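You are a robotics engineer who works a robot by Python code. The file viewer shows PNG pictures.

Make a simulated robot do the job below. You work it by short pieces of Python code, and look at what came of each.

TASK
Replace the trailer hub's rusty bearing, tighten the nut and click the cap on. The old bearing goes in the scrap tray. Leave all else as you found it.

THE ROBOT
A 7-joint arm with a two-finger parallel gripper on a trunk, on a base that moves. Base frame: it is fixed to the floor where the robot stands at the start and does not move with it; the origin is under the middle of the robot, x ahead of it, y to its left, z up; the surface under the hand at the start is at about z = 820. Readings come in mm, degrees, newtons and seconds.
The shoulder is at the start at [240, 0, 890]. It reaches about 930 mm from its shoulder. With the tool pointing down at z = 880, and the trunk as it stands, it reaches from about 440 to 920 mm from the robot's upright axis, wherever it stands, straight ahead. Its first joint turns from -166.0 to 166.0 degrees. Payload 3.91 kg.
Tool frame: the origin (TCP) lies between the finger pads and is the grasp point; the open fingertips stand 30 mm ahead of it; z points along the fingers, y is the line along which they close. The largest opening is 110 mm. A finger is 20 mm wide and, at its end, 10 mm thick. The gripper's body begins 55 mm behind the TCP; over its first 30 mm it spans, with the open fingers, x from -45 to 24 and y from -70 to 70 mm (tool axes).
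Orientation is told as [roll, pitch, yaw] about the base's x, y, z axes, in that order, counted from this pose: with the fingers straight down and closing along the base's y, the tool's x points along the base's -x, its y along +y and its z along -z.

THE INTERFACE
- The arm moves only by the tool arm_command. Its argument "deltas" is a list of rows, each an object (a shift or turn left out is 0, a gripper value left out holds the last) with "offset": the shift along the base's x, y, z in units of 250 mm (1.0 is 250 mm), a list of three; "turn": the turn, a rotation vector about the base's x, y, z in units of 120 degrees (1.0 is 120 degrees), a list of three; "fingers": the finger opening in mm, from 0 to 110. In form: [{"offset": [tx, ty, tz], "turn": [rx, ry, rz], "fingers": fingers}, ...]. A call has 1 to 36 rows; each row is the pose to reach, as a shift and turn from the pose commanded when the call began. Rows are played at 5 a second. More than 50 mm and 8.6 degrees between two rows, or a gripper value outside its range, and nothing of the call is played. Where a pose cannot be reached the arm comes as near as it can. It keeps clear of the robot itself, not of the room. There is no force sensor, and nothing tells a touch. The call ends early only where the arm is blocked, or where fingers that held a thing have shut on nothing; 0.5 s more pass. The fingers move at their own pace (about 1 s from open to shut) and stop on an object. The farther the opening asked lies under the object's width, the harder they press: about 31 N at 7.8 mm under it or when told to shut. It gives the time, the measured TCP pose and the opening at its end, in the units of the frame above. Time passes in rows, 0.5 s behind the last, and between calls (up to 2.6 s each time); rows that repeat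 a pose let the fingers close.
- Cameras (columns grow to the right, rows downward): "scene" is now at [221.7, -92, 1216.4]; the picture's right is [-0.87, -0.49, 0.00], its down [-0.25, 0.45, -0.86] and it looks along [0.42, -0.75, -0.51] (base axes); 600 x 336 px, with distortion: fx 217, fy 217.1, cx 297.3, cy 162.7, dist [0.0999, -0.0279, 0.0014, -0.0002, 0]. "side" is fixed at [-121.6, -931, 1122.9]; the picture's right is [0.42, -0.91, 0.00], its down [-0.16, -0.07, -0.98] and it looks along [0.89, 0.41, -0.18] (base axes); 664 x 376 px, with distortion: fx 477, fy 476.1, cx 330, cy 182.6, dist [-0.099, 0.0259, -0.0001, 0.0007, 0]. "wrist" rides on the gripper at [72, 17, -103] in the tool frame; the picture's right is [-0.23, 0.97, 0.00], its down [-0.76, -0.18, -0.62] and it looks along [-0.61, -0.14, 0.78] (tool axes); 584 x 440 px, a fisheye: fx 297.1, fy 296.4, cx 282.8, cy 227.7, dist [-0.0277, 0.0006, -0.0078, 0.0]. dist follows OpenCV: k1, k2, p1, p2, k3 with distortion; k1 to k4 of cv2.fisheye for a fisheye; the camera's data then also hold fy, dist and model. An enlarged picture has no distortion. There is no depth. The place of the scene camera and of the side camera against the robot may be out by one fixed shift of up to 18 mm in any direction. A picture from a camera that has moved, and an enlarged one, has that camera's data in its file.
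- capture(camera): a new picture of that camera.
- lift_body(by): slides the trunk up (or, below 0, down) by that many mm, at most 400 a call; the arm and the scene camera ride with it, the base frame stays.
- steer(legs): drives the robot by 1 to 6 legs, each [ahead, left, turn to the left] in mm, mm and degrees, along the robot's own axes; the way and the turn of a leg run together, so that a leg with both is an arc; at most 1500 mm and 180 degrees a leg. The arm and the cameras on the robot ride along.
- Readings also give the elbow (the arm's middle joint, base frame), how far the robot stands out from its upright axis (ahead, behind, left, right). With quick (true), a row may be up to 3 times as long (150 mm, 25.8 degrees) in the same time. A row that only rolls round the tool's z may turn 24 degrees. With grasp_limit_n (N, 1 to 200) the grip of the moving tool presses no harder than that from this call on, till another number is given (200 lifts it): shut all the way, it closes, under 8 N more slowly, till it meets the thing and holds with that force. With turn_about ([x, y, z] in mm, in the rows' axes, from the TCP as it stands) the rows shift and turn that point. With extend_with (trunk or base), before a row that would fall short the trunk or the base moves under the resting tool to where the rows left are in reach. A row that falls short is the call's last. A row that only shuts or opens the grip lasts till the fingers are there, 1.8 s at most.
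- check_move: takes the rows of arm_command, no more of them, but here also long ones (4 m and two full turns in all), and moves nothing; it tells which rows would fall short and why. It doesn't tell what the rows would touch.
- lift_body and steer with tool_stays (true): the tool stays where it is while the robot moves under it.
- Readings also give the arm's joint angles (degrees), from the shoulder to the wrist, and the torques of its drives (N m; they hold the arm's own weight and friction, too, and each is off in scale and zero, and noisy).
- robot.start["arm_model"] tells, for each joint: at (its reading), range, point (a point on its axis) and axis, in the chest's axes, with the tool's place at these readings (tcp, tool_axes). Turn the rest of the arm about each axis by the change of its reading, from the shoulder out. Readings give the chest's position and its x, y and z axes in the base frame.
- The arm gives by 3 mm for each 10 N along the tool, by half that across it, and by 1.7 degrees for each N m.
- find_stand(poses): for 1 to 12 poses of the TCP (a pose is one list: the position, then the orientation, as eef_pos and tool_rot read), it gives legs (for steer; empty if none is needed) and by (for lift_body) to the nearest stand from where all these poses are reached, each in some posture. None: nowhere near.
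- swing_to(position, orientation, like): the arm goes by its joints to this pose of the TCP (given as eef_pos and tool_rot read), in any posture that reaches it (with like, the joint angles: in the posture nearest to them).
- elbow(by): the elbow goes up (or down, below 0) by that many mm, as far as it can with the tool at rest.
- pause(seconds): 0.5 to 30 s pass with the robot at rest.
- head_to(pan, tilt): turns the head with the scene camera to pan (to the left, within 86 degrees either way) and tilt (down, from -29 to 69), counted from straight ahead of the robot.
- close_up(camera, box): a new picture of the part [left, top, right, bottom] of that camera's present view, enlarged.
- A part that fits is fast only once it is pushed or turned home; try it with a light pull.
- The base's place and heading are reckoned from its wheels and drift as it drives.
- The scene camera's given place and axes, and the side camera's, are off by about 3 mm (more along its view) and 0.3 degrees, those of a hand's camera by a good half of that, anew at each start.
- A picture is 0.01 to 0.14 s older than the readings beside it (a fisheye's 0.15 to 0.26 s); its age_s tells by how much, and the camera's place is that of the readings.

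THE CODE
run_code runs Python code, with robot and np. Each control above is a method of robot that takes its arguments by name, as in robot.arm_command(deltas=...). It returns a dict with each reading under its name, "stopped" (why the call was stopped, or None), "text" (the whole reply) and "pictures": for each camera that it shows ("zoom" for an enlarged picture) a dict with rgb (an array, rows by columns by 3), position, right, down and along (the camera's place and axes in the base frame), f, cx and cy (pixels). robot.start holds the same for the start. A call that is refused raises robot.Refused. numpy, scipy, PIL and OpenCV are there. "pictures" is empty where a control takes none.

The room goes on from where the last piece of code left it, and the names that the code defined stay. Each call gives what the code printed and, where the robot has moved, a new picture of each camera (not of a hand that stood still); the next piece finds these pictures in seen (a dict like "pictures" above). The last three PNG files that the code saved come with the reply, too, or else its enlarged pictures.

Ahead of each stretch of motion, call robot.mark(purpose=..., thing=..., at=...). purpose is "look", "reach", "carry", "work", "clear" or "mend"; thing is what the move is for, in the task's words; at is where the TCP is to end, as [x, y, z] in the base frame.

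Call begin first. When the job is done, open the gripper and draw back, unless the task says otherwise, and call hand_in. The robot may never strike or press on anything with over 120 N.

Request:
begin()

```text
The code runs in /workdir/runs/start0.
clock: 0.0
eef_pos: [634.6, -205.8, 1063.0]
tool_rot: [0.0, 0.1, 0.0]
width: 110.1
joint angles: [-24.3, 122.6, 64.0, 83.7, 56.8, 115.2, 105.3]
joint torques: [-0.6, 17.51, -3.48, -2.06, -0.21, 0.14, 0.0]
elbow: [520.6, 93.3, 1097.5]
trunk travel left (down, up): [-405.0, 277.0]
robot x, y, heading: [-2.8, 2.2, -0.1]
stands out: [679.0, 340.0, 340.0, 340.0]
chest position: [140.1, 0.2, 889.0]
chest axes: [[1.0, 0.0, 0.0], [0.0, 1.0, 0.0], [0.0, 0.0, 1.0]]
head pan, tilt: [-60.7, 30.8]
at 0 s; pictures: scene, wrist, side
```

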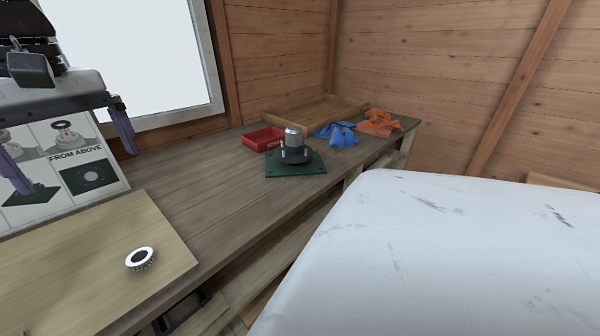

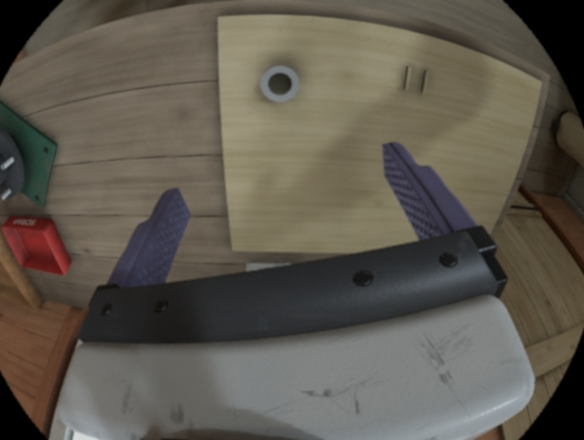

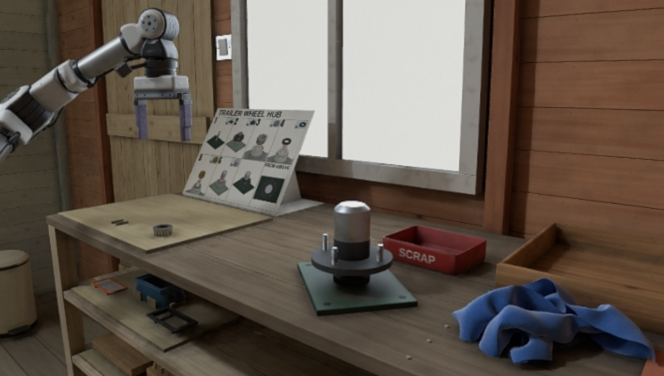

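```python
print(robot.start.keys())
print(robot.start['arm_model'])
r=robot.close_up(camera='side', box=[175,100,325,220])
from PIL import Image
def save(p,name): Image.fromarray(p['rgb']).save(name)
z=r['pictures']['zoom']; print({k:(v if k!='rgb' else v.shape) for k,v in z.items()})
save(z,'a.png')
r=robot.close_up(camera='side', box=[280,190,430,320]); save(r['pictures']['zoom'],'b.png')
r=robot.close_up(camera='scene', box=[0,100,150,240]); save(r['pictures']['zoom'],'c.png')
```

```text
dict_keys(['stopped', 'text', 'clock', 'eef_pos', 'tool_rot', 'width', 'joint angles', 'joint torques', 'elbow', 'trunk travel left (down, up)', 'robot x, y, heading', 'stands out', 'chest position', 'chest axes', 'head pan, tilt', 'pictures', 'arm_model'])
{'at': [-24.3, 122.61, 64.05, 83.72, 56.81, 115.16, 105.26], 'range': [[-164.0, 164.0], [-66.0, 124.0], [-147.0, 147.0], [2.0, 147.0], [-164.0, 164.0], [-115.0, 115.0], [-172.0, 172.0]], 'point': [[100.0, 0.0, 100.0], [100.0, 0.0, 0.0], [182.9, 37.4, 58.2], [381.8, 92.4, 207.0], [435.6, 7.5, 273.5], [493.9, -206.2, 377.6], [493.9, -206.2, 307.6]], 'axis': [[0.0, 0.0, -1.0], [0.4115, -0.9114, 0.0], [0.7677, 0.3466, 0.539], [0.6218, -0.1994, -0.7574], [0.2381, -0.8731, 0.4254], [0.9648, 0.2631, 0.0001], [0.0001, -0.0002, -1.0]], 'slides': [False, False, False, False, False, False, False], 'tcp': [493.9, -206.2, 172.6], 'tool_axes': [[-1.0, 0.0001, -0.0001], [0.0001, 1.0, -0.0002], [0.0001, -0.0002, -1.0]]}
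{'position': array([-121.6, -931. , 1122.9]), 'right': array([ 0.4197, -0.9077,  0.    ]), 'down': array([-0.1608, -0.0743, -0.9842]), 'along': array([ 0.8933,  0.4131, -0.1771]), 'f': 1476.0, 'cx': 583.0, 'cy': 259.4, 'age_s': 0.09, 'rgb': (377, 664, 3)}
at 0 s; pictures: a.png, b.png, c.png
```

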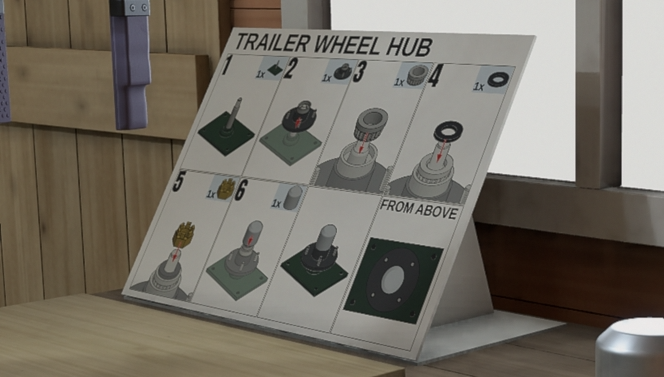

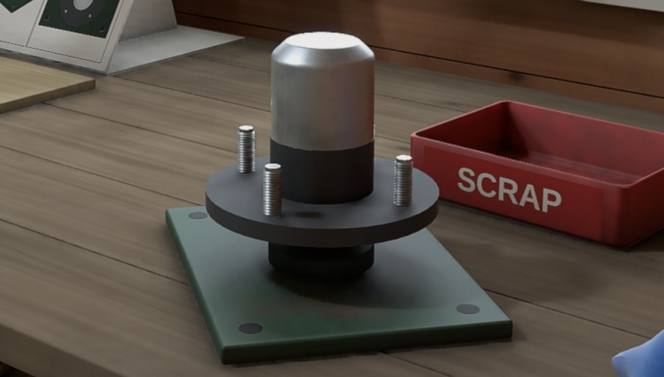

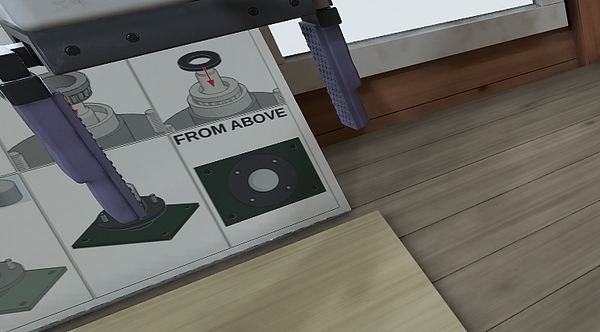

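```python
def zoom(cam,box,name=None):
    r=robot.close_up(camera=cam, box=list(box)); z=r['pictures']['zoom']
    if name: save(z,name)
    return z
z1=zoom('side',[240,115,320,170],'a.png')
z2=zoom('side',[180,148,270,205],'b.png')
z3=zoom('side',[100,200,190,250],'c.png')
```

```text
at 0 s; pictures: a.png, b.png, c.png
```

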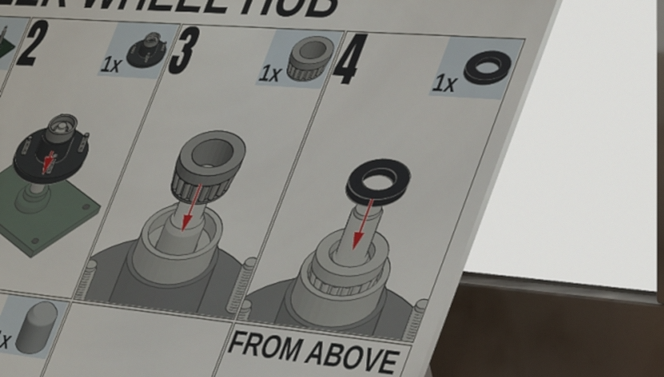

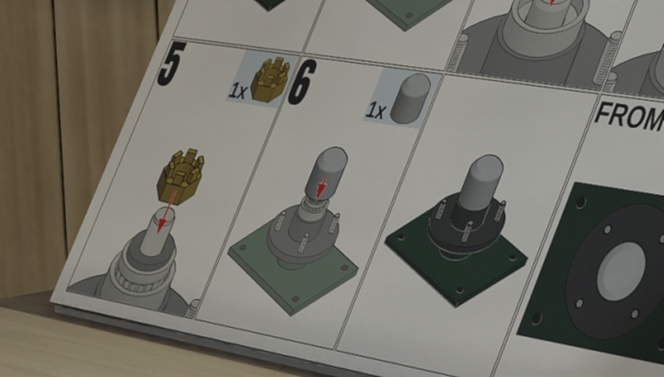

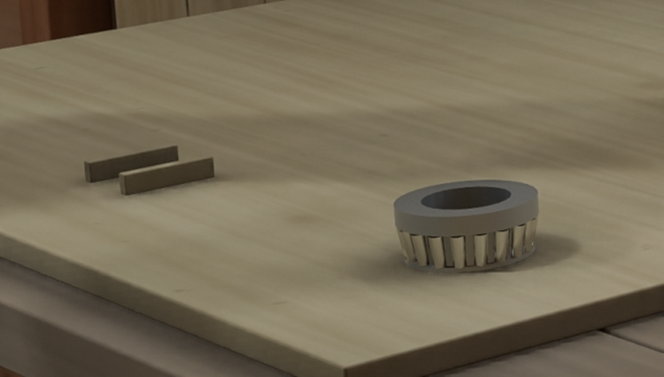

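```python
zs=zoom('scene',[230,110,350,190],'a.png')
zw=zoom('wrist',[240,40,450,130],'b.png')
zb=zoom('scene',[100,230,180,285],'c.png')
for z in (zs,zw,zb,z3): print({k:(v if k!='rgb' else v.shape) for k,v in z.items()})
for c,z in robot.start['pictures'].items(): print(c,{k:(v if k!='rgb' else v.shape) for k,v in z.items()})
```

```text
{'position': array([ 221.7,  -92. , 1216.4]), 'right': array([-0.8719, -0.4897,  0.    ]), 'down': array([-0.2507,  0.4464, -0.859 ]), 'along': array([ 0.4206, -0.749 , -0.512 ]), 'f': 903.8, 'cx': 329.5, 'cy': 218.3, 'age_s': 0.084, 'rgb': (332, 600, 3)}
{'position': array([ 561.1, -190. , 1166.2]), 'right': array([0.2278, 0.9737, 0.001 ]), 'down': array([ 0.7597, -0.1783,  0.6253]), 'along': array([ 0.609 , -0.1417, -0.7804]), 'f': 611.2, 'cx': 104.5, 'cy': 667.3, 'age_s': 0.247, 'rgb': (584, 584, 3)}
{'position': array([ 221.7,  -92. , 1216.4]), 'right': array([-0.8719, -0.4897,  0.    ]), 'down': array([-0.2507,  0.4464, -0.859 ]), 'along': array([ 0.4206, -0.749 , -0.512 ]), 'f': 1346.8, 'cx': 1222.5, 'cy': -391.1, 'age_s': 0.084, 'rgb': (332, 600, 3)}
{'position': array([-121.6, -931. , 1122.9]), 'right': array([ 0.4197, -0.9077,  0.    ]), 'down': array([-0.1608, -0.0743, -0.9842]), 'along': array([ 0.8933,  0.4131, -0.1771]), 'f': 3343.8, 'cx': 1654.6, 'cy': -116.2, 'age_s': 0.09, 'rgb': (377, 664, 3)}
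scene {'position': array([ 221.7,  -92. , 1216.4]), 'right': array([-0.8719, -0.4897,  0.    ]), 'down': array([-0.2507,  0.4464, -0.859 ]), 'along': array([ 0.4206, -0.749 , -0.512 ]), 'f': 217.0, 'cx': 297.3, 'cy': 162.7, 'fy': 217.1, 'dist': array([ 0.0999, -0.0279,  0.0014, -0.0002,  0.    ]), 'model': 'radial', 'age_s': 0.084, 'rgb': (336, 600, 3)}
wrist {'position': array([ 561.1, -190. , 1166.2]), 'right': array([0.2278, 0.9737, 0.001 ]), 'down': array([ 0.7597, -0.1783,  0.6253]), 'along': array([ 0.609 , -0.1417, -0.7804]), 'f': 297.1, 'cx': 282.8, 'cy': 227.7, 'fy': 296.4, 'dist': array([-0.0277,  0.0006, -0.0078,  0.    ]), 'model': 'fisheye', 'age_s': 0.247, 'rgb': (440, 584, 3)}
side {'position': array([-121.6, -931. , 1122.9]), 'right': array([ 0.4197, -0.9077,  0.    ]), 'down': array([-0.1608, -0.0743, -0.9842]), 'along': array([ 0.8933,  0.4131, -0.1771]), 'f': 477.0, 'cx': 330.0, 'cy': 182.6, 'fy': 476.1, 'dist': array([-0.099 ,  0.0259, -0.0001,  0.0007,  0.    ]), 'model': 'radial', 'age_s': 0.09, 'rgb': (376, 664, 3)}
at 0 s; pictures: a.png, b.png, c.png
```

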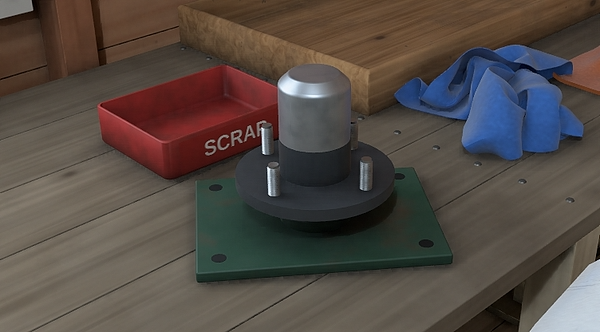

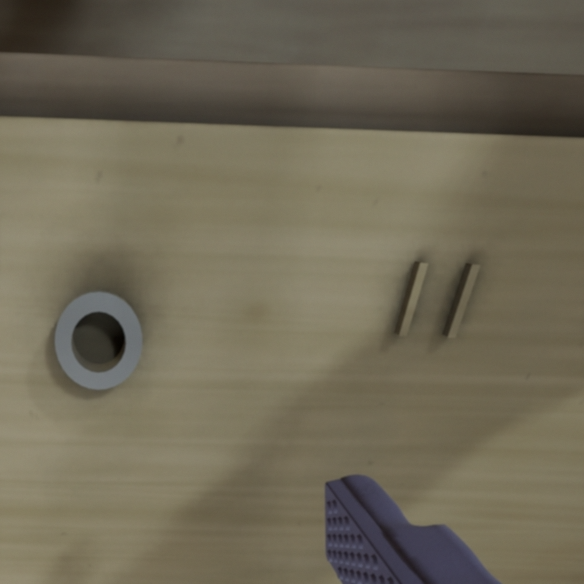

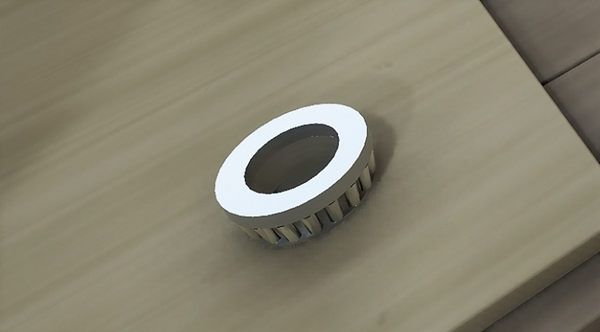

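```python
import cv2
from scipy.spatial.transform import Rotation as Rot
from scipy.optimize import least_squares
np.set_printoptions(precision=2,suppress=True,linewidth=150)
def ray(p,u,v):
    fx=p['f']; fy=p.get('fy',fx)
    if 'dist' in p:
        K=np.array([[fx,0,p['cx']],[0,fy,p['cy']],[0,0,1.]])
        pt=np.array([[[u,v]]],float)
        if p['model']=='fisheye': x,y=cv2.fisheye.undistortPoints(pt,K,np.array(p['dist'],float))[0,0]
        else: x,y=cv2.undistortPoints(pt,K,np.array(p['dist'],float))[0,0]
    else: x=(u-p['cx'])/fx; y=(v-p['cy'])/fy
    d=x*np.array(p['right'])+y*np.array(p['down'])+np.array(p['along'])
    return np.array(p['position'],float), d/np.linalg.norm(d)
def proj(p,P):
    P=np.atleast_2d(P)-p['position']
    c=np.stack([P@p['right'],P@p['down'],P@p['along']],1)
    fx=p['f']; fy=p.get('fy',fx)
    K=np.array([[fx,0,p['cx']],[0,fy,p['cy']],[0,0,1.]])
    if 'dist' in p:
        if p['model']=='fisheye': return cv2.fisheye.projectPoints(c[None].astype(float),np.zeros(3),np.zeros(3),K,np.array(p['dist'],float))[0][0]
        return cv2.projectPoints(c,np.zeros(3),np.zeros(3),K,np.array(p['dist'],float))[0][:,0]
    return np.stack([c[:,0]/c[:,2]*fx+p['cx'],c[:,1]/c[:,2]*fy+p['cy']],1)
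def onz(p,u,v,z):
    o,d=ray(p,u,v); return o+d*(z-o[2])/d[2]
def tri(*obs):
    A=np.zeros((3,3)); b=np.zeros(3); R=[]
    for p,u,v in obs:
        o,d=ray(p,u,v); M=np.eye(3)-np.outer(d,d); A+=M; b+=M@o; R.append((o,M))
    X=np.linalg.solve(A,b)
    return X,[round(float(np.linalg.norm(M@(X-o))),1) for o,M in R]
zh=zoom('side',[280,190,430,320])
print('bearing top',tri((zw,99,340),(zb,291,159),(z3,466,197)))
print(' w+scene',tri((zw,99,340),(zb,291,159)),' w+side',tri((zw,99,340),(z3,466,197)),'scene+side',tri((zb,291,159),(z3,466,197)))
print('cap top',tri((zs,314,73),(zh,323,40)))
print('rail',tri((zw,421,263),(z3,122,175)), tri((zw,402,335),(z3,212,158)))
print('rail2',tri((zw,473,265),(z3,87,163)), tri((zw,451,337),(z3,176,147)))
print('plate corners',tri((zs,197,274),(zh,166,209)),tri((zs,452,255),(zh,222,348)),tri((zs,414,168),(zh,512,321)))
```

```text
bearing top (array([ 616.19, -196.64,  849.4 ]), [9.1, 7.4, 2.7])
 w+scene (array([ 621.32, -198.69,  840.48]), [7.6, 7.6])  w+side (array([ 613.77, -202.32,  853.27]), [4.6, 4.6]) scene+side (array([ 617.58, -190.31,  848.07]), [1.9, 1.9])
cap top (array([ 552.82, -657.02,  957.22]), [0.9, 0.9])
rail (array([617.91, -54.75, 840.93]), [6.1, 6.1]) (array([646.38, -61.67, 840.85]), [5.3, 5.3])
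rail2 (array([624.1 , -31.78, 840.62]), [6.1, 6.1]) (array([652.71, -38.47, 840.33]), [5.4, 5.4])
plate corners (array([ 587.84, -537.87,  830.3 ]), [1.5, 1.5]) (array([ 428.81, -655.96,  830.39]), [0.9, 0.9]) (array([ 516.5 , -775.47,  830.56]), [1.2, 1.2])
at 0 s; pictures: 011_zoom.png
```

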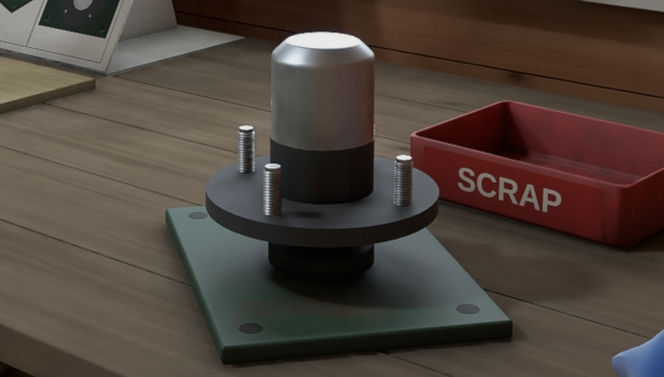

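```python
f1=zoom('side',[115,85,215,145],'a.png')
f2=zoom('scene',[0,90,150,210],'b.png')
f3=zoom('wrist',[130,120,450,290],'c.png')
T=np.array(robot.start['eef_pos'])
pts=np.array([T+[sx*10,sy*55,-30] for sy in(1,-1) for sx in(-1,1)])
for f in (f1,f2,f3): print(proj(f,pts))
```

```text
[[214.52 349.3 ]
 [258.05 344.71]
 [461.24 361.72]
 [502.28 356.69]]
[[210.26 262.99]
 [193.18 251.41]
 [435.65 171.07]
 [417.34 163.82]]
[[449.47 196.4 ]
 [449.14 254.17]
 [112.06 269.19]
 [136.69 316.12]]
at 0 s; pictures: a.png, b.png, c.png
```

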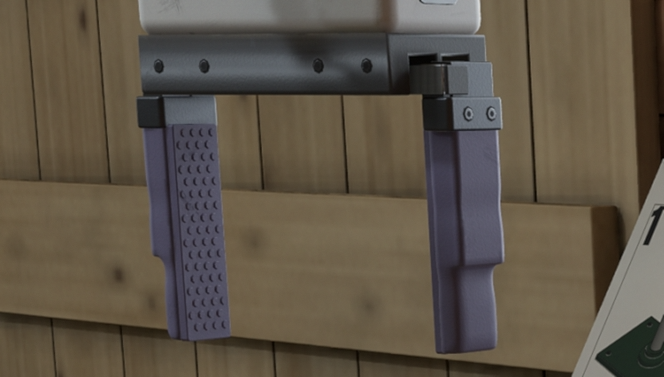

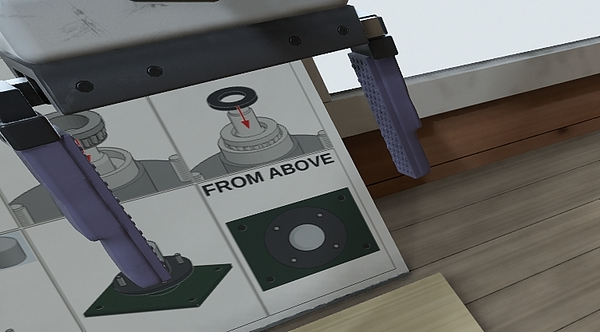

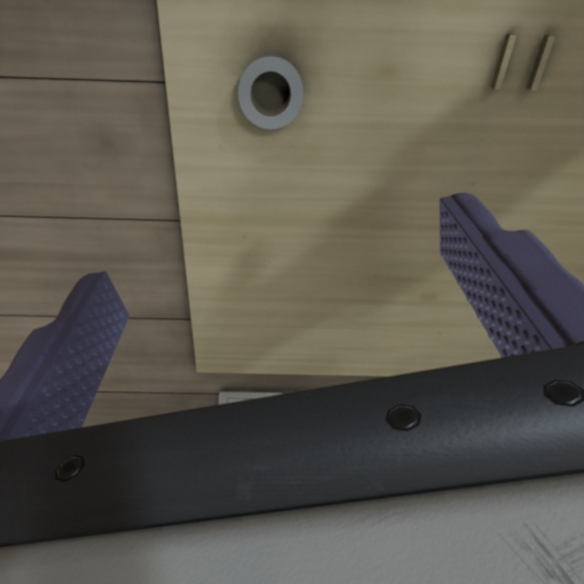

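```python
print(f1['f'],f2['f'],f3['f'])
def sh(p,d):
    q=dict(p); q['position']=np.array(p['position'])+d; return q
def res(x):
    ds,dc,dw=x[:3],x[3:6],x[6:9]
    r=[]
    r+=list(((proj(sh(f1,ds),pts[[0,1,2]])-[[189,341],[230,336],[437,353]])/2).ravel())
    r+=list(((proj(sh(f2,dc),pts[[0,2,3]])-[[171,279],[416,179],[399,171]])/2).ravel())
    r+=list(((proj(sh(f3,dw),pts)-[[440,198],[440,252],[105,271],[128,317]])/1.5).ravel())
    r+=list((ds-dc)/5); r+=list(dw/2)
    k=9
    for ob in OB:
        X=x[k:k+3]; k+=3
        for (p,u,v,w) in ob:
            q=sh(p,{'s':ds,'c':dc,'w':dw}[w]); r+=list((proj(q,X)[0]-[u,v])/(p['f']*0.003))
    return np.array(r)
OB=[[(zw,99,340,'w'),(zb,291,159,'c'),(z3,466,197,'s')],
[(zs,314,73,'c'),(zh,323,40,'s')],
[(zw,421,263,'w'),(z3,122,175,'s')],[(zw,402,335,'w'),(z3,212,158,'s')],[(zw,473,265,'w'),(z3,87,163,'s')],[(zw,451,337,'w'),(z3,176,147,'s')],
[(zs,197,274,'c'),(zh,166,209,'s')],[(zs,452,255,'c'),(zh,222,348,'s')],[(zs,414,168,'c'),(zh,512,321,'s')]]
x0=np.concatenate([np.zeros(9)]+[tri(*[o[:3] for o in ob])[0] for ob in OB])
s=least_squares(res,x0); print(s.x.reshape(-1,3)); print(s.fun)
DS,DC,DW=s.x[:3],s.x[3:6],s.x[6:9]
```

```text
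2887.1 626.2 455.5
[[   5.31   -6.48   -3.1 ]
 [   7.65  -14.83   -3.65]
 [   0.29    2.78    0.24]
 [ 618.46 -202.98  848.36]
 [ 556.17 -664.75  955.71]
 [ 623.28  -54.53  837.03]
 [ 651.75  -60.78  836.62]
 [ 629.47  -31.47  836.86]
 [ 658.15  -37.5   836.24]
 [ 590.38 -546.89  829.99]
 [ 433.19 -663.99  829.57]
 [ 520.5  -782.88  829.56]]
[-0.4  -0.04  1.15  0.23 -1.33 -0.01  0.73 -0.47 -0.02 -0.09 -0.85  0.05 -0.16 -0.53  0.14  1.84 -0.52 -0.85  0.92 -0.33 -0.47  1.67  0.11  0.15
  1.39  0.12 -0.12  0.01 -0.11  0.06 -0.03  0.01  0.02  0.12  0.05 -0.12  0.08 -0.1   0.58  0.04  0.02 -0.03  0.13 -0.    0.08 -0.09  0.58  0.05
  0.03 -0.03  0.19  0.    0.01  0.05  0.03 -0.05  0.16  0.45  0.24 -0.37  0.03  0.12  0.05 -0.09]
at 0 s; pictures: none, as the robot has not moved
```

```python
H=np.array([556.2,-664.8])
def onvert(p,u,v,C):
    o,d=ray(p,u,v); n=np.array([C[0]-o[0],C[1]-o[1],0]); n/=np.linalg.norm(n)
    t=((np.array([C[0],C[1],0])-o)@n)/(d@n); X=o+d*t
    lat=np.array([n[1],-n[0],0]); return round(float((X-np.array([C[0],C[1],0]))@lat),1), round(float(X[2]),1)
q=sh(zh,DS)
for n,(u,v) in dict(capL=(271,58),capR=(375,58),capbL=(271,138),capbR=(374,138),hubL=(270,190),hubR=(373,190),flL=(206,190),flR=(439,190),topL=(286,40),topR=(361,40),stud=(403,157)).items(): print(n,onvert(q,u,v,H))
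B=np.array([618.5,-203])
q=sh(z3,DS)
for n,(u,v) in dict(L=(394,204),R=(538,191),iL=(420,202),iR=(511,193),L2=(395,225),bL=(403,259),bR=(536,248)).items(): print(n,onvert(q,u,v,B))
# tray
print('tray',tri((sh(zs,DC),98,106),(sh(zh,DS),504,101)),tri((sh(zs,DC),165,144),(sh(zh,DS),411,134)))
for uv in [(98,106),(165,144),(222,65)]: print(onz(sh(zs,DC),*uv,860))
print(onz(sh(zh,DS),624,190,860))
# board
w0=robot.start['pictures']['wrist']
print('board corner',tri((sh(w0,DW),218,17),(sh(z3,DS),345,369)))
for uv in [(218,17),(231,251),(541,81)]: print(onz(sh(w0,DW),*uv,830))
print(robot.find_stand(poses=[[556,-665,940,0,0,0],[556,-665,1030,0,0,0],[618,-203,870,0,0,0],[640,-45,870,0,0,0],[740,-690,920,0,0,0]]))
zt=zoom('side',[370,210,500,290],'a.png')
zc=zoom('side',[310,190,400,280],'b.png')
zc2=zoom('scene',[265,120,325,170],'c.png')
```

```text
capL (-28.6, 945.0)
capR (28.2, 945.7)
capbL (-28.5, 899.6)
capbR (28.4, 900.4)
hubL (-29.0, 869.5)
hubR (28.3, 870.4)
flL (-64.8, 868.9)
flR (64.7, 871.0)
topL (-20.4, 955.2)
topR (20.5, 955.7)
stud (44.5, 889.7)
L (-20.4, 848.2)
R (20.6, 848.3)
iL (-13.1, 848.1)
iR (12.8, 848.4)
L2 (-20.5, 841.7)
bL (-18.9, 831.0)
bR (19.0, 830.5)
tray (array([ 818.08, -698.98,  859.62]), [0.3, 0.3]) (array([ 710.11, -664.95,  859.76]), [0.6, 0.6])
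[ 816.96 -697.88  860.  ]
[ 708.8  -663.53  860.  ]
[ 775.22 -844.96  860.  ]
[ 656.29 -812.53  860.  ]
board corner (array([ 525.69, -249.38,  829.1 ]), [0.9, 0.9])
[ 526.48 -249.85  830.  ]
[ 851.11 -338.21  830.  ]
[639.91 186.88 830.  ]
{'stopped': None, 'text': 'legs: [[75.0, -375.0, 0.0]]\nby: 0.0', 'legs': [[75.0, -375.0, 0.0]], 'by': 0.0, 'pictures': {}}
at 0 s; pictures: scene, wrist, side, a.png, b.png, c.png
```

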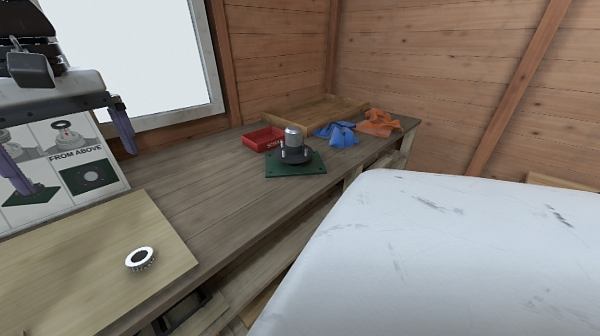

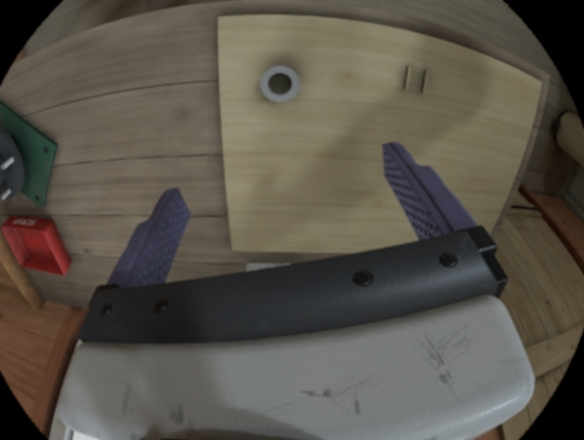

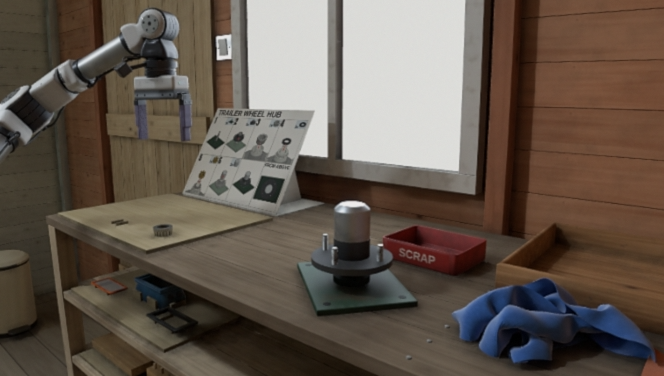

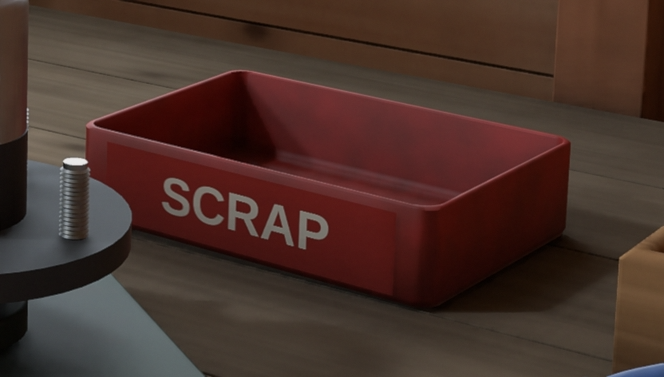

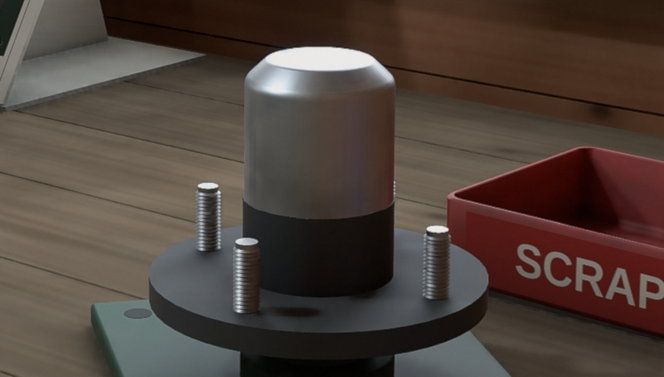

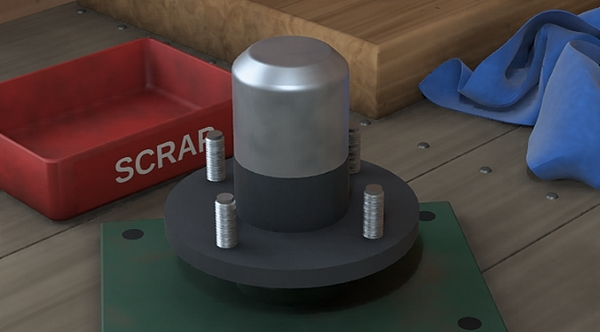

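```python
AM=robot.start['arm_model']
q0=np.array(AM['at']); RNG=np.array(AM['range']); PT=np.array(AM['point']); AX=np.array(AM['axis']); AX=AX/np.linalg.norm(AX,axis=1)[:,None]
def fk(q):
    R=np.eye(3); t=np.zeros(3); P=[]
    for i in range(7):
        P.append(R@PT[i]+t)
        Ri=Rot.from_rotvec(AX[i]*np.radians(q[i]-q0[i])).as_matrix()
        t=R@(PT[i]-Ri@PT[i])+t; R=R@Ri
    return R@np.array(AM['tcp'])+t, R@np.array(AM['tool_axes']).T, np.array(P)
R0=np.diag([-1.,1,-1])
def Rtool(yaw): return Rot.from_euler('z',yaw,degrees=True).as_matrix()@R0
print(fk(np.zeros(7))[2], fk(np.zeros(7))[0])
def ik(p,R,qi,w=0.02):
    def f(q):
        a,b,_=fk(q)
        return np.concatenate([a-p,Rot.from_matrix(b@R.T).as_rotvec()*300,(q-qi)*w])
    s=least_squares(f,np.clip(qi,RNG[:,0]+.01,RNG[:,1]-.01),bounds=(RNG[:,0],RNG[:,1]))
    return s.x,np.linalg.norm(s.fun[:6])
nb=np.array([.967,-.254]); ab=np.array([.254,.967])
s0=robot.start['pictures']['scene']
print('edge',[onz(sh(zs,DC),u,v,820)[:2]@nb for u,v in[(430,331),(600,222)]], onz(sh(zw,DW),0,53,820)[:2]@nb,onz(sh(zw,DW),583,75,820)[:2]@nb)
targets=dict(hub=[556,-665,930],hubhi=[556,-665,1040],brg=[618,-203,865],rail=[641,-46,868],tray=[738,-755,870])
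for dep,al,lift in [(0,-300,0),(50,-300,0),(50,-300,150),(50,-300,250),(20,-330,200)]:
    c=nb*dep+ab*al; hd=-14.7
    Rb=Rot.from_euler('z',hd,degrees=True).as_matrix()
    ch=np.array([c[0],c[1],889+lift])+Rb@[143,0,0]
    print(dep,al,lift)
    for k,t in targets.items():
        q,e=ik(Rb.T@(np.array(t)-ch),Rtool(0),q0); print('  ',k,q.round(0),round(e,1),'elbow',(fk(q)[2][3]+[143,0,889+lift]).round(0))
```

```text
[[ 100.      0.    100.  ]
 [ 100.      0.      0.  ]
 [ 100.01   -0.03 -107.97]
 [ 135.31   -0.04 -359.93]
 [  99.99   -0.05 -475.16]
 [ 100.01   -0.07 -719.91]
 [ 100.04   -0.05 -789.91]] [ 100.03   -0.01 -924.91]
edge [np.float64(548.7748996961392), np.float64(538.7283538934288)] 552.4698899101373 552.3981567753597
0 -300 0
   hub [-25. 111.  74.  89.  68. 105. 110.] 0.0 elbow [ 558.  110. 1030.]
   hubhi [-20. 120.  70.  74.  64. 115. 115.] 0.0 elbow [ 542.   74. 1079.]
   brg [-82.  97.  69. 100.  79. 110. 159.] 0.0 elbow [322. 349. 943.]
   rail [-86.  92.  65.  87.  90. 114. 172.] 48.8 elbow [297. 356. 918.]
   tray [ 14. 105.  92.  11.  85. 104. 154.] 5.4 elbow [ 571. -120.  981.]
50 -300 0
   hub [-29. 112.  71.  99.  65. 104. 103.] 0.0 elbow [ 548.  128. 1035.]
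   hubhi [-25. 120.  66.  84.  59. 114. 107.] 0.0 elbow [ 532.   97. 1084.]
   brg [-88.  93.  64. 109.  79. 113. 157.] 0.0 elbow [285. 358. 920.]
   rail [-93.  92.  64.  94.  87. 115. 172.] 45.7 elbow [254. 361. 914.]
   tray [ -4. 106.  87.  49.  80. 103. 133.] 0.0 elbow [590. -13. 990.]
50 -300 150
   hub [-30. 101.  84. 110.  77.  92.  99.] 0.0 elbow [ 565.  147. 1114.]
   hubhi [-29. 109.  74. 103.  67. 100. 102.] 0.0 elbow [ 553.  135. 1166.]
   brg [-94.  94.  88. 116.  85.  90. 158.] 0.0 elbow [ 252.  361. 1065.]
   rail [-99.  93.  88. 101.  90.  92. 172.] 43.0 elbow [ 223.  361. 1057.]
   tray [ -8.  95.  92.  60.  85.  91. 129.] 0.0 elbow [ 603.   16. 1068.]
50 -300 250
   hub [-30.  94.  93. 112.  87.  85.  98.] 0.0 elbow [ 572.  148. 1163.]
   hubhi [-30. 102.  83. 110.  76.  93.  99.] 0.0 elbow [ 564.  146. 1219.]
   brg [-92.  95. 104. 115.  91.  75. 158.] 0.0 elbow [ 264.  360. 1162.]
   rail [-97.  97. 106. 100.  90.  73. 172.] 38.6 elbow [ 236.  360. 1174.]
   tray [ -8.  87.  97.  59.  89.  83. 129.] 0.0 elbow [ 604.   13. 1118.]
20 -330 200
   hub [-33.  97.  89. 108.  82.  89. 105.] 0.0 elbow [ 560.  167. 1137.]
   hubhi [-33. 105.  78. 104.  73.  98. 107.] 0.0 elbow [ 553.  159. 1187.]
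   brg [-90.  94.  96. 107.  88.  83. 163.] 0.0 elbow [ 277.  359. 1112.]
   rail [-94.  96.  99.  95.  90.  81. 172.] 57.7 elbow [ 253.  360. 1122.]
   tray [ -8.  91.  94.  52.  87.  87. 135.] 0.0 elbow [ 604.   14. 1091.]
at 0 s; pictures: none, as the robot has not moved
```

```python
def show(r): 
    global last
    last=r
    print({k:r[k] for k in ('stopped','clock','eef_pos','tool_rot','width','joint angles','joint torques') if k in r})
robot.mark(purpose='reach',thing='cap',at=[540,-662,1063])
r=robot.steer(legs=[[14,-306,-14.7]]); print(r['text'])
if not r['stopped']:
    r=robot.lift_body(by=130,tool_stays=True); print(r['text'])
    r=robot.head_to(pan=0,tilt=42); show(r)
```

```text
clock: 3.1
eef_pos: [536.7, -662.5, 1063.2]
tool_rot: [-0.1, 0.0, -14.6]
width: 110.1
joint angles: [-24.3, 122.6, 64.1, 83.7, 56.8, 115.2, 105.3]
joint torques: [-0.53, 17.0, -3.74, -1.93, -0.26, 0.04, -0.01]
elbow: [500.9, -344.2, 1095.0]
trunk travel left (down, up): [-405.0, 277.0]
robot x, y, heading: [-27.1, -302.6, -14.7]
stands out: [679.0, 340.0, 340.0, 340.0]
chest position: [109.9, -339.9, 890.9]
chest axes: [[0.9677, -0.2521, -0.0001], [0.2521, 0.9677, -0.0001], [0.0001, 0.0, 1.0]]
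head pan, tilt: [-60.7, 30.8]
clock: 5.6
eef_pos: [536.3, -663.0, 1062.9]
tool_rot: [-0.1, 0.0, -14.6]
width: 110.1
joint angles: [-28.9, 112.9, 69.9, 101.5, 62.8, 103.4, 100.1]
joint torques: [-0.34, 18.28, -4.53, -2.03, -0.26, 0.15, 0.01]
elbow: [532.8, -315.4, 1168.9]
trunk travel left (down, up): [-535.0, 147.0]
robot x, y, heading: [-27.2, -303.0, -14.7]
stands out: [679.0, 340.0, 340.0, 340.0]
chest position: [110.8, -340.5, 1015.9]
chest axes: [[0.9677, -0.2522, 0.0001], [0.2522, 0.9677, 0.0], [-0.0001, 0.0, 1.0]]
head pan, tilt: [-60.7, 30.8]
{'stopped': None, 'clock': 7.3, 'eef_pos': [536.6, -663.1, 1062.3], 'tool_rot': [-0.1, 0.0, -14.6], 'width': 110.1, 'joint angles': [-28.9, 112.9, 69.9, 101.5, 62.8, 103.5, 100.1], 'joint torques': [-0.27, 17.69, -4.27, -1.99, -0.22, 0.1, 0.01]}
at 7 s; pictures: scene, wrist, side
```

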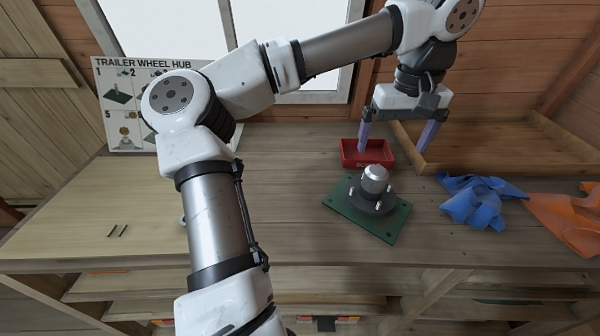

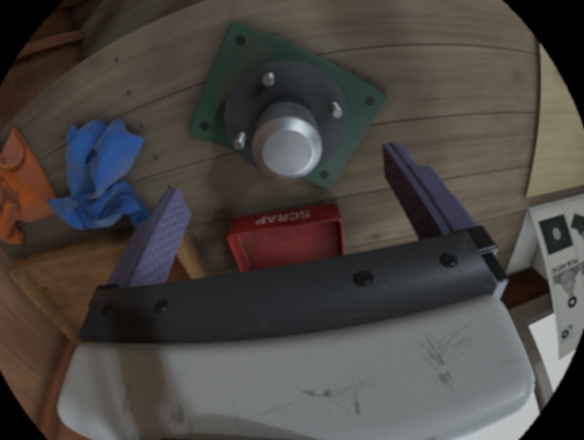

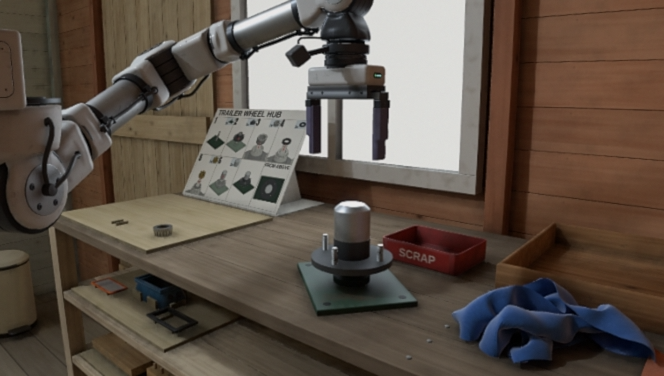

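```python
a=zoom('wrist',[235,95,345,195],'a.png')
b=zoom('side',[290,110,400,172],'b.png')
c=zoom('scene',[340,120,450,200],'c.png')
for z in (a,b,c): print({k:(v if k!='rgb' else v.shape) for k,v in z.items()})
def Rof(rot): return Rot.from_euler('xyz',rot,degrees=True).as_matrix()@R0
def tips(r,w=None):
    w=r['width'] if w is None else w
    R=Rof(r['tool_rot']); T=np.array(r['eef_pos'])
    return np.array([T+R@[sx*10,sy*w/2,30] for sy in(1,-1) for sx in(1,-1)])
for z in (b,c): print(proj(z,tips(last)))
```

```text
{'position': array([ 469.7, -630.4, 1165.9]), 'right': array([ 0.47,  0.88, -0.  ]), 'down': array([ 0.69, -0.36,  0.62]), 'along': array([ 0.55, -0.29, -0.78]), 'f': 1439.4, 'cx': 252.2, 'cy': 725.7, 'age_s': 0.23, 'rgb': (584, 584, 3)}
{'position': array([-121.7, -931. , 1122.9]), 'right': array([ 0.42, -0.91,  0.  ]), 'down': array([-0.16, -0.07, -0.98]), 'along': array([ 0.89,  0.41, -0.18]), 'f': 2868.0, 'cx': 241.4, 'cy': 439.6, 'age_s': 0.073, 'rgb': (377, 664, 3)}
{'position': array([ 233. , -371.9, 1323.6]), 'right': array([-0.25, -0.97,  0.  ]), 'down': array([-0.65,  0.17, -0.74]), 'along': array([ 0.72, -0.19, -0.67]), 'f': 906.5, 'cx': -95.6, 'cy': 177.2, 'age_s': 0.1, 'rgb': (332, 600, 3)}
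[[180.58 279.83]
 [229.93 272.66]
 [537.01 315.45]
 [583.42 306.78]]
[[198.44 133.72]
 [189.15 109.61]
 [415.   133.12]
 [398.94 109.03]]
at 7 s; pictures: a.png, b.png, c.png
```

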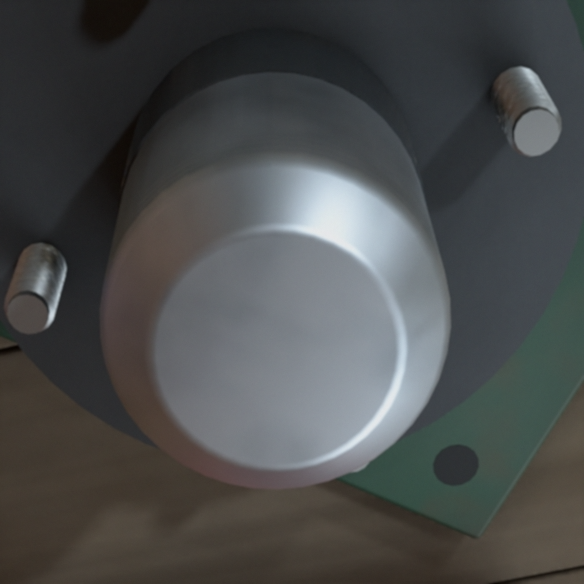

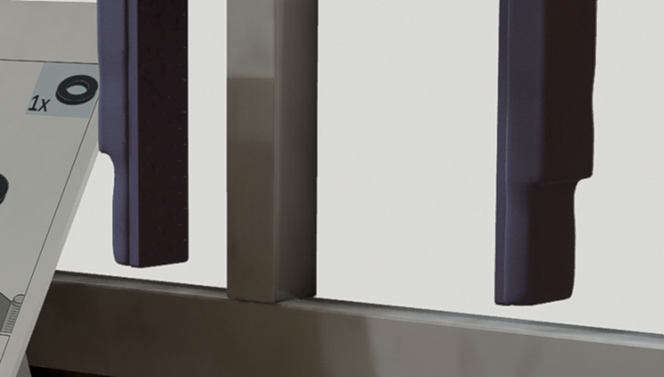

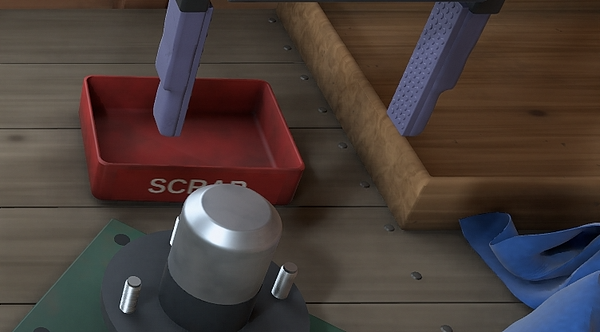

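```python
def totool(p,r):
    R=Rof(r['tool_rot']); T=np.array(r['eef_pos']); q=dict(p)
    q['position']=R.T@(p['position']-T)
    for k in('right','down','along'): q[k]=R.T@p[k]
    return q
np.set_printoptions(precision=4)
for p,r in((a,last),(f3,robot.start)):
    q=totool(p,r); print(q['position'],q['right'],q['down'],q['along'])
np.set_printoptions(precision=2)
WR0=Rot.from_matrix(np.stack([q['right'],q['down'],q['along']],1))
WP=np.array([73.3,15.5,-103.3]); WRV=np.zeros(3)
def wcam(p,T=None,R=None,wp=None,wr=None):
    wp=WP if wp is None else wp; wr=WRV if wr is None else wr
    M=(Rot.from_rotvec(wr)*WR0).as_matrix(); q=dict(p)
    T=np.zeros(3) if T is None else np.array(T); R=np.eye(3) if R is None else R
    q['position']=T+R@wp; M=R@M; q['right'],q['down'],q['along']=M.T
    return q
tp=tips(last); r1=last
tt=np.array([[sx*10,sy*55,30] for sy in(1,-1) for sx in(1,-1)],float)
OB=[[(a,279,349,'w'),(c,236,208,'c'),(zc,319,58,'s')],
    [(a,537,132,'w'),(zc,208,186,'s')],
    [(a,28,313,'w'),(c,290,267,'c'),(zc,438,229,'s')],
    [(c,133,281,'c'),(zc,246,241,'s')]]
def res(x):
    ds,dc,dw,dr=x[:3],x[3:6],x[6:9],x[9:12]
    r=[]
    r+=list(((proj(sh(b,ds),tp[[0,1,2]])-[[139,267],[188,260],[495,303]])/2).ravel())
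    r+=list(((proj(sh(c,dc),tp[[0,2,3]])-[[181,135],[402,135],[386,111]])/2).ravel())
    r+=list(((proj(wcam(f3,wp=WP+dw,wr=np.radians(dr)),tt)-[[440,198],[440,252],[105,271],[128,317]])/1.).ravel())
    r+=list((ds-dc)/6); r+=list(dw/2); r+=list(dr/.2)
    k=12
    for ob in OB:
        X=x[k:k+3]; k+=3
        for (p,u,v,w) in ob:
            q=wcam(p,r1['eef_pos'],Rof(r1['tool_rot']),WP+dw,np.radians(dr)) if w=='w' else sh(p,{'s':ds,'c':dc}[w]); r+=list((proj(q,X)[0]-[u,v])/2)
    return np.array(r)
x0=np.concatenate([np.zeros(12)]+[tri(*[o[:3] for o in ob])[0] for ob in OB])
s=least_squares(res,x0); print(s.x.reshape(-1,3)); print(s.fun)
```

```text
[  72.9824   14.5998 -103.6256] [-0.2287  0.9735 -0.0012] [-0.7615 -0.1796 -0.6228] [-0.6066 -0.1415  0.7823]
[  73.68     15.8    -103.0716] [-0.2278  0.9737 -0.0014] [-0.7586 -0.1783 -0.6266] [-0.6104 -0.1417  0.7793]
[[   9.29   -7.43   -3.85]
 [   3.36  -11.67   -3.61]
 [  -0.      2.69   -0.11]
 [  -0.2     0.05    0.08]
 [ 555.55 -666.59  955.41]
 [ 563.78 -617.62  898.08]
 [ 549.49 -716.96  897.74]
 [ 579.43 -627.22  872.83]]
[-0.21  0.22  0.59  0.24 -0.58 -0.45  0.58  0.49  0.04  0.18  0.09 -0.08 -0.32 -1.24  0.21  2.28 -0.83 -0.74  1.43 -0.01  0.99  0.71 -0.04 -0.
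  1.35 -0.05 -0.99  0.24  0.39 -0.22  0.08 -0.15 -0.86 -0.65  0.45  0.09 -0.11  0.34 -0.05  0.03 -0.25  0.08 -1.08  0.07  0.25 -0.63  1.41  0.67
 -0.66]
at 7 s; pictures: none, as the robot has not moved
```

```python
OB=[[(a,279,349,'w'),(c,236,208,'c'),(zc,319,58,'s')],
    [(a,537,132,'w'),(c,133,281,'c'),(zc,208,186,'s')],
    [(a,28,313,'w'),(c,290,267,'c'),(zc,438,229,'s')]]
x0=np.concatenate([np.zeros(12)]+[tri(*[o[:3] for o in ob])[0] for ob in OB])
s=least_squares(res,x0); print(s.x.reshape(-1,3))
DS,DC=s.x[:3],s.x[3:6]; WP=WP+s.x[6:9]; WRV=np.radians(s.x[9:12]); H=s.x[12:14].copy()
CMD=dict(p=np.array([536.5,-662.9,1062.8]),yaw=-14.65,f=110.)
Y0=-14.65
LOG=[]
def play(rows,**kw):
    # rows: (x,y,z,yaw,fingers) absolute
    D=[]
    for x,y,z,yw,f in rows:
        d={'offset':[float(v) for v in (np.array([x,y,z])-CMD['p'])/250],'turn':[0.,0.,float((yw-CMD['yaw'])/120)]}
        if f is not None: d['fingers']=float(f)
        D.append(d)
    if kw.pop('check',False):
        print(robot.check_move(deltas=D)['text']); return
    r=robot.arm_command(deltas=D,**kw)
    CMD['p']=np.array(rows[-1][:3],float); CMD['yaw']=rows[-1][3]
    fs=[q[4] for q in rows if q[4] is not None]
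    if fs: CMD['f']=fs[-1]
    LOG.append((CMD['p'].copy(),CMD['yaw'],r['eef_pos'],r['tool_rot'],r['width'],r['joint angles'],r['joint torques']))
    show(r); print('  rows',len(rows),'cmd',CMD['p'],round(CMD['yaw'],1),'meas-cmd',np.array(r['eef_pos'])-CMD['p'],round((r['tool_rot'][2]-CMD['yaw']+180)%360-180,2))
    if r['stopped']: print(r['text'])
    return r
def path(wps,yaw=None,f=None,fspan=(0,1),yspan=(0,1),vmax=42,acc=14,rad=35,vend=4,vstart=6):
    # flowing path through waypoints with rounded corners and eased ends
    P=[CMD['p'].copy()]+[np.array(w,float) for w in wps]
    pts=[P[0]]
    for i in range(1,len(P)-1):
        u=P[i-1]-P[i]; v=P[i+1]-P[i]; lu=np.linalg.norm(u); lv=np.linalg.norm(v)
        A=P[i]+u/lu*min(rad,lu*.5); Bq=P[i]+v/lv*min(rad,lv*.5)
        for t in np.linspace(0,1,15): pts.append((1-t)**2*A+2*t*(1-t)*P[i]+t*t*Bq)
    pts.append(P[-1]); pts=np.array(pts)
    S=np.concatenate([[0],np.cumsum(np.linalg.norm(np.diff(pts,axis=0),axis=1))]); L=S[-1]
    yaw=CMD['yaw'] if yaw is None else yaw; dy=yaw-CMD['yaw']
    ss=np.linspace(0,L,600)
    v=np.minimum(np.minimum(np.sqrt(vstart**2+2*acc*ss),np.sqrt(vend**2+2*acc*.6*(L-ss))),vmax)
    if abs(dy)>0:
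        vy=8.0*(yspan[1]-yspan[0])*L/abs(dy); m=(ss>=yspan[0]*L)&(ss<=yspan[1]*L); v[m]=np.minimum(v[m],vy)
    tt_=np.concatenate([[0],np.cumsum(np.diff(ss)/(.5*(v[1:]+v[:-1])))]); n=max(1,int(np.ceil(tt_[-1])))
    rows=[]
    for k in range(1,n+1):
        sk=np.interp(tt_[-1]*k/n,tt_,ss); p=[np.interp(sk,S,pts[:,j]) for j in range(3)]; u=sk/L
        yk=CMD['yaw']+dy*np.clip((u-yspan[0])/(yspan[1]-yspan[0]),0,1)
        fk=None if (f is None or u<fspan[0]) else f
        rows.append((*p,yk,fk))
    return rows
def hold(f=None,n=1): return [(*CMD['p'],CMD['yaw'],f)]*n
robot.mark(purpose='reach',thing='cap',at=[H[0],H[1],936])
r=play(path([[H[0],H[1],1005],[H[0],H[1],936]],f=78))
a=zoom('wrist',[150,90,430,330],'a.png')
b=zoom('side',[300,190,410,260],'b.png')
c=zoom('scene',[345,150,410,205],'c.png')
```

```text
[[   7.91   -8.     -3.72]
 [   5.73  -14.07   -5.68]
 [   0.01    2.67   -0.13]
 [  -0.2     0.05    0.07]
 [ 555.57 -666.62  955.37]
 [ 563.94 -617.54  897.52]
 [ 549.59 -717.06  897.53]]
{'stopped': None, 'clock': 9.0, 'eef_pos': [555.0, -667.4, 935.8], 'tool_rot': [-0.1, 0.0, -14.6], 'width': 78.0, 'joint angles': [-29.7, 103.4, 81.1, 108.5, 74.4, 94.0, 99.6], 'joint torques': [-0.47, 19.3, -5.02, -0.79, -0.18, 0.07, -0.03]}
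  rows 7 cmd [ 555.57 -666.62  936.  ] -14.6 meas-cmd [-0.57 -0.78 -0.2 ] 0.05
at 9 s; pictures: scene, wrist, side, a.png, b.png, c.png
```

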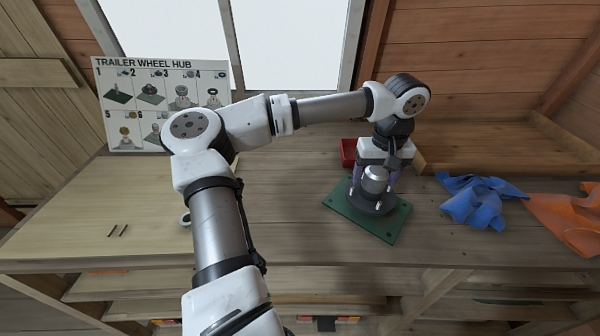

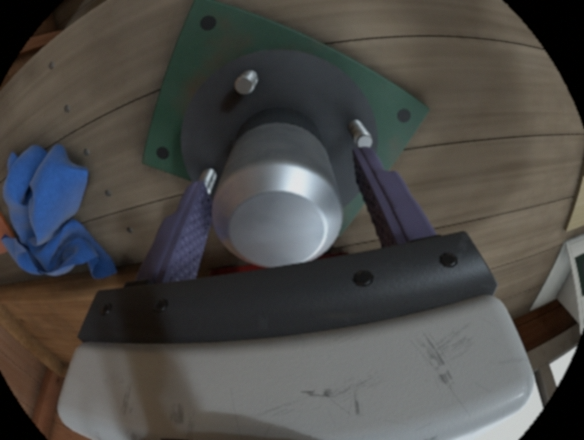

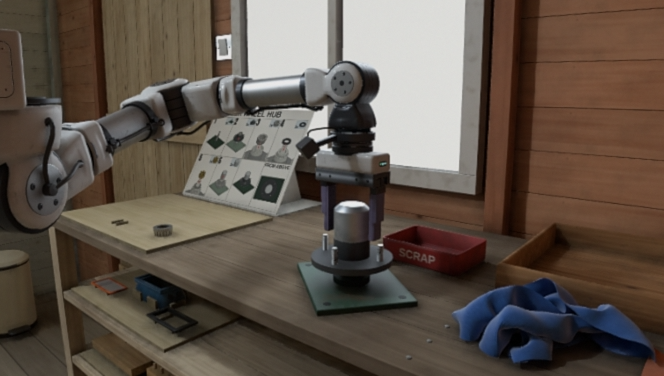

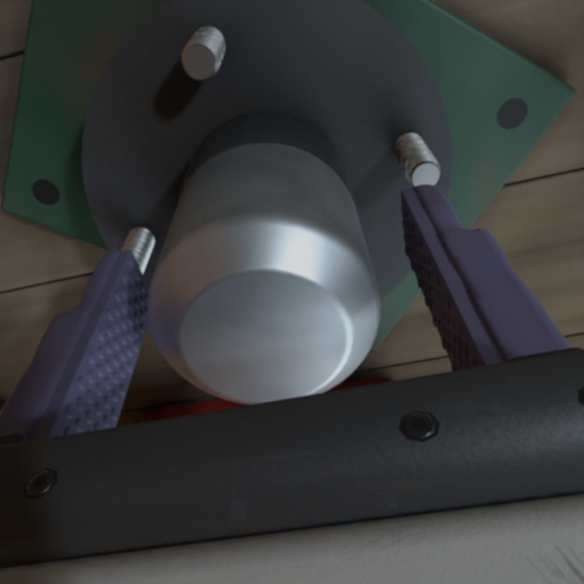

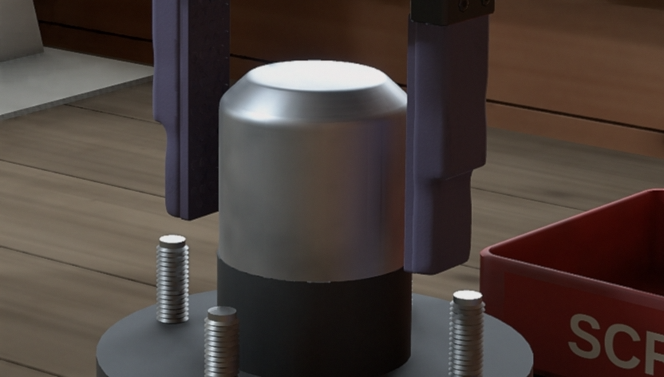

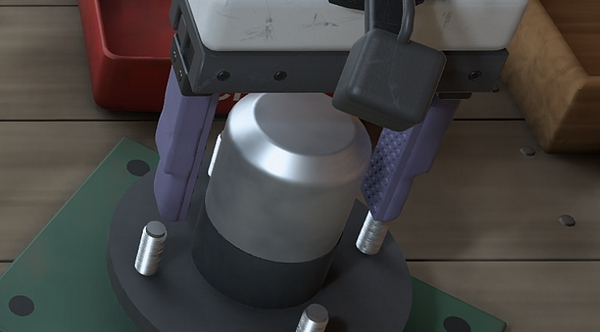

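```python
def circ(C,rad,z,n=120):
    t=np.linspace(0,2*np.pi,n); return np.stack([C[0]+rad*np.cos(t),C[1]+rad*np.sin(t),np.full(n,z)],1)
def cam(p,which,T=None,yaw=None):
    if which=='w': return wcam(p,CMD['p'] if T is None else T,Rtool(CMD['yaw'] if yaw is None else yaw))
    if which=='s':
        q=dict(p); q['position']=np.array([-121.7,-931.,1122.9])+DS; return q
    return sh(p,DC)
def overlay(q,curves,name,scale=2,pts=None,gamma=1):
    im=cv2.resize((255*(q['rgb']/255.)**gamma).astype(np.uint8),None,fx=scale,fy=scale,interpolation=cv2.INTER_CUBIC)
    cols=[(255,0,0),(0,255,0),(255,255,0),(0,255,255),(255,0,255)]
    for i,cv in enumerate(curves):
        for u,v in (proj(q,cv)+.5)*scale-.5: cv2.circle(im,(int(round(u)),int(round(v))),1,cols[i%5],-1)
    if pts is not None:
        for u,v in (proj(q,pts)+.5)*scale-.5: cv2.drawMarker(im,(int(round(u)),int(round(v))),(0,255,0),cv2.MARKER_CROSS,10,1)
    Image.fromarray(im).save(name)
def ctips(w=None):
    w=last['width'] if w is None else w
    return np.array([CMD['p']+Rtool(CMD['yaw'])@[sx*10,sy*w/2,30] for sy in(1,-1) for sx in(1,-1)])
cv_=[circ(H,20,955.4),circ(H,28.5,946),circ(H,28.5,900)]
overlay(cam(a,'w'),cv_,'a.png',pts=ctips()); overlay(cam(b,'s'),cv_,'b.png',pts=ctips()); overlay(cam(c,'c'),cv_,'c.png',pts=ctips())
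```

```text
at 9 s; pictures: a.png, b.png, c.png
```

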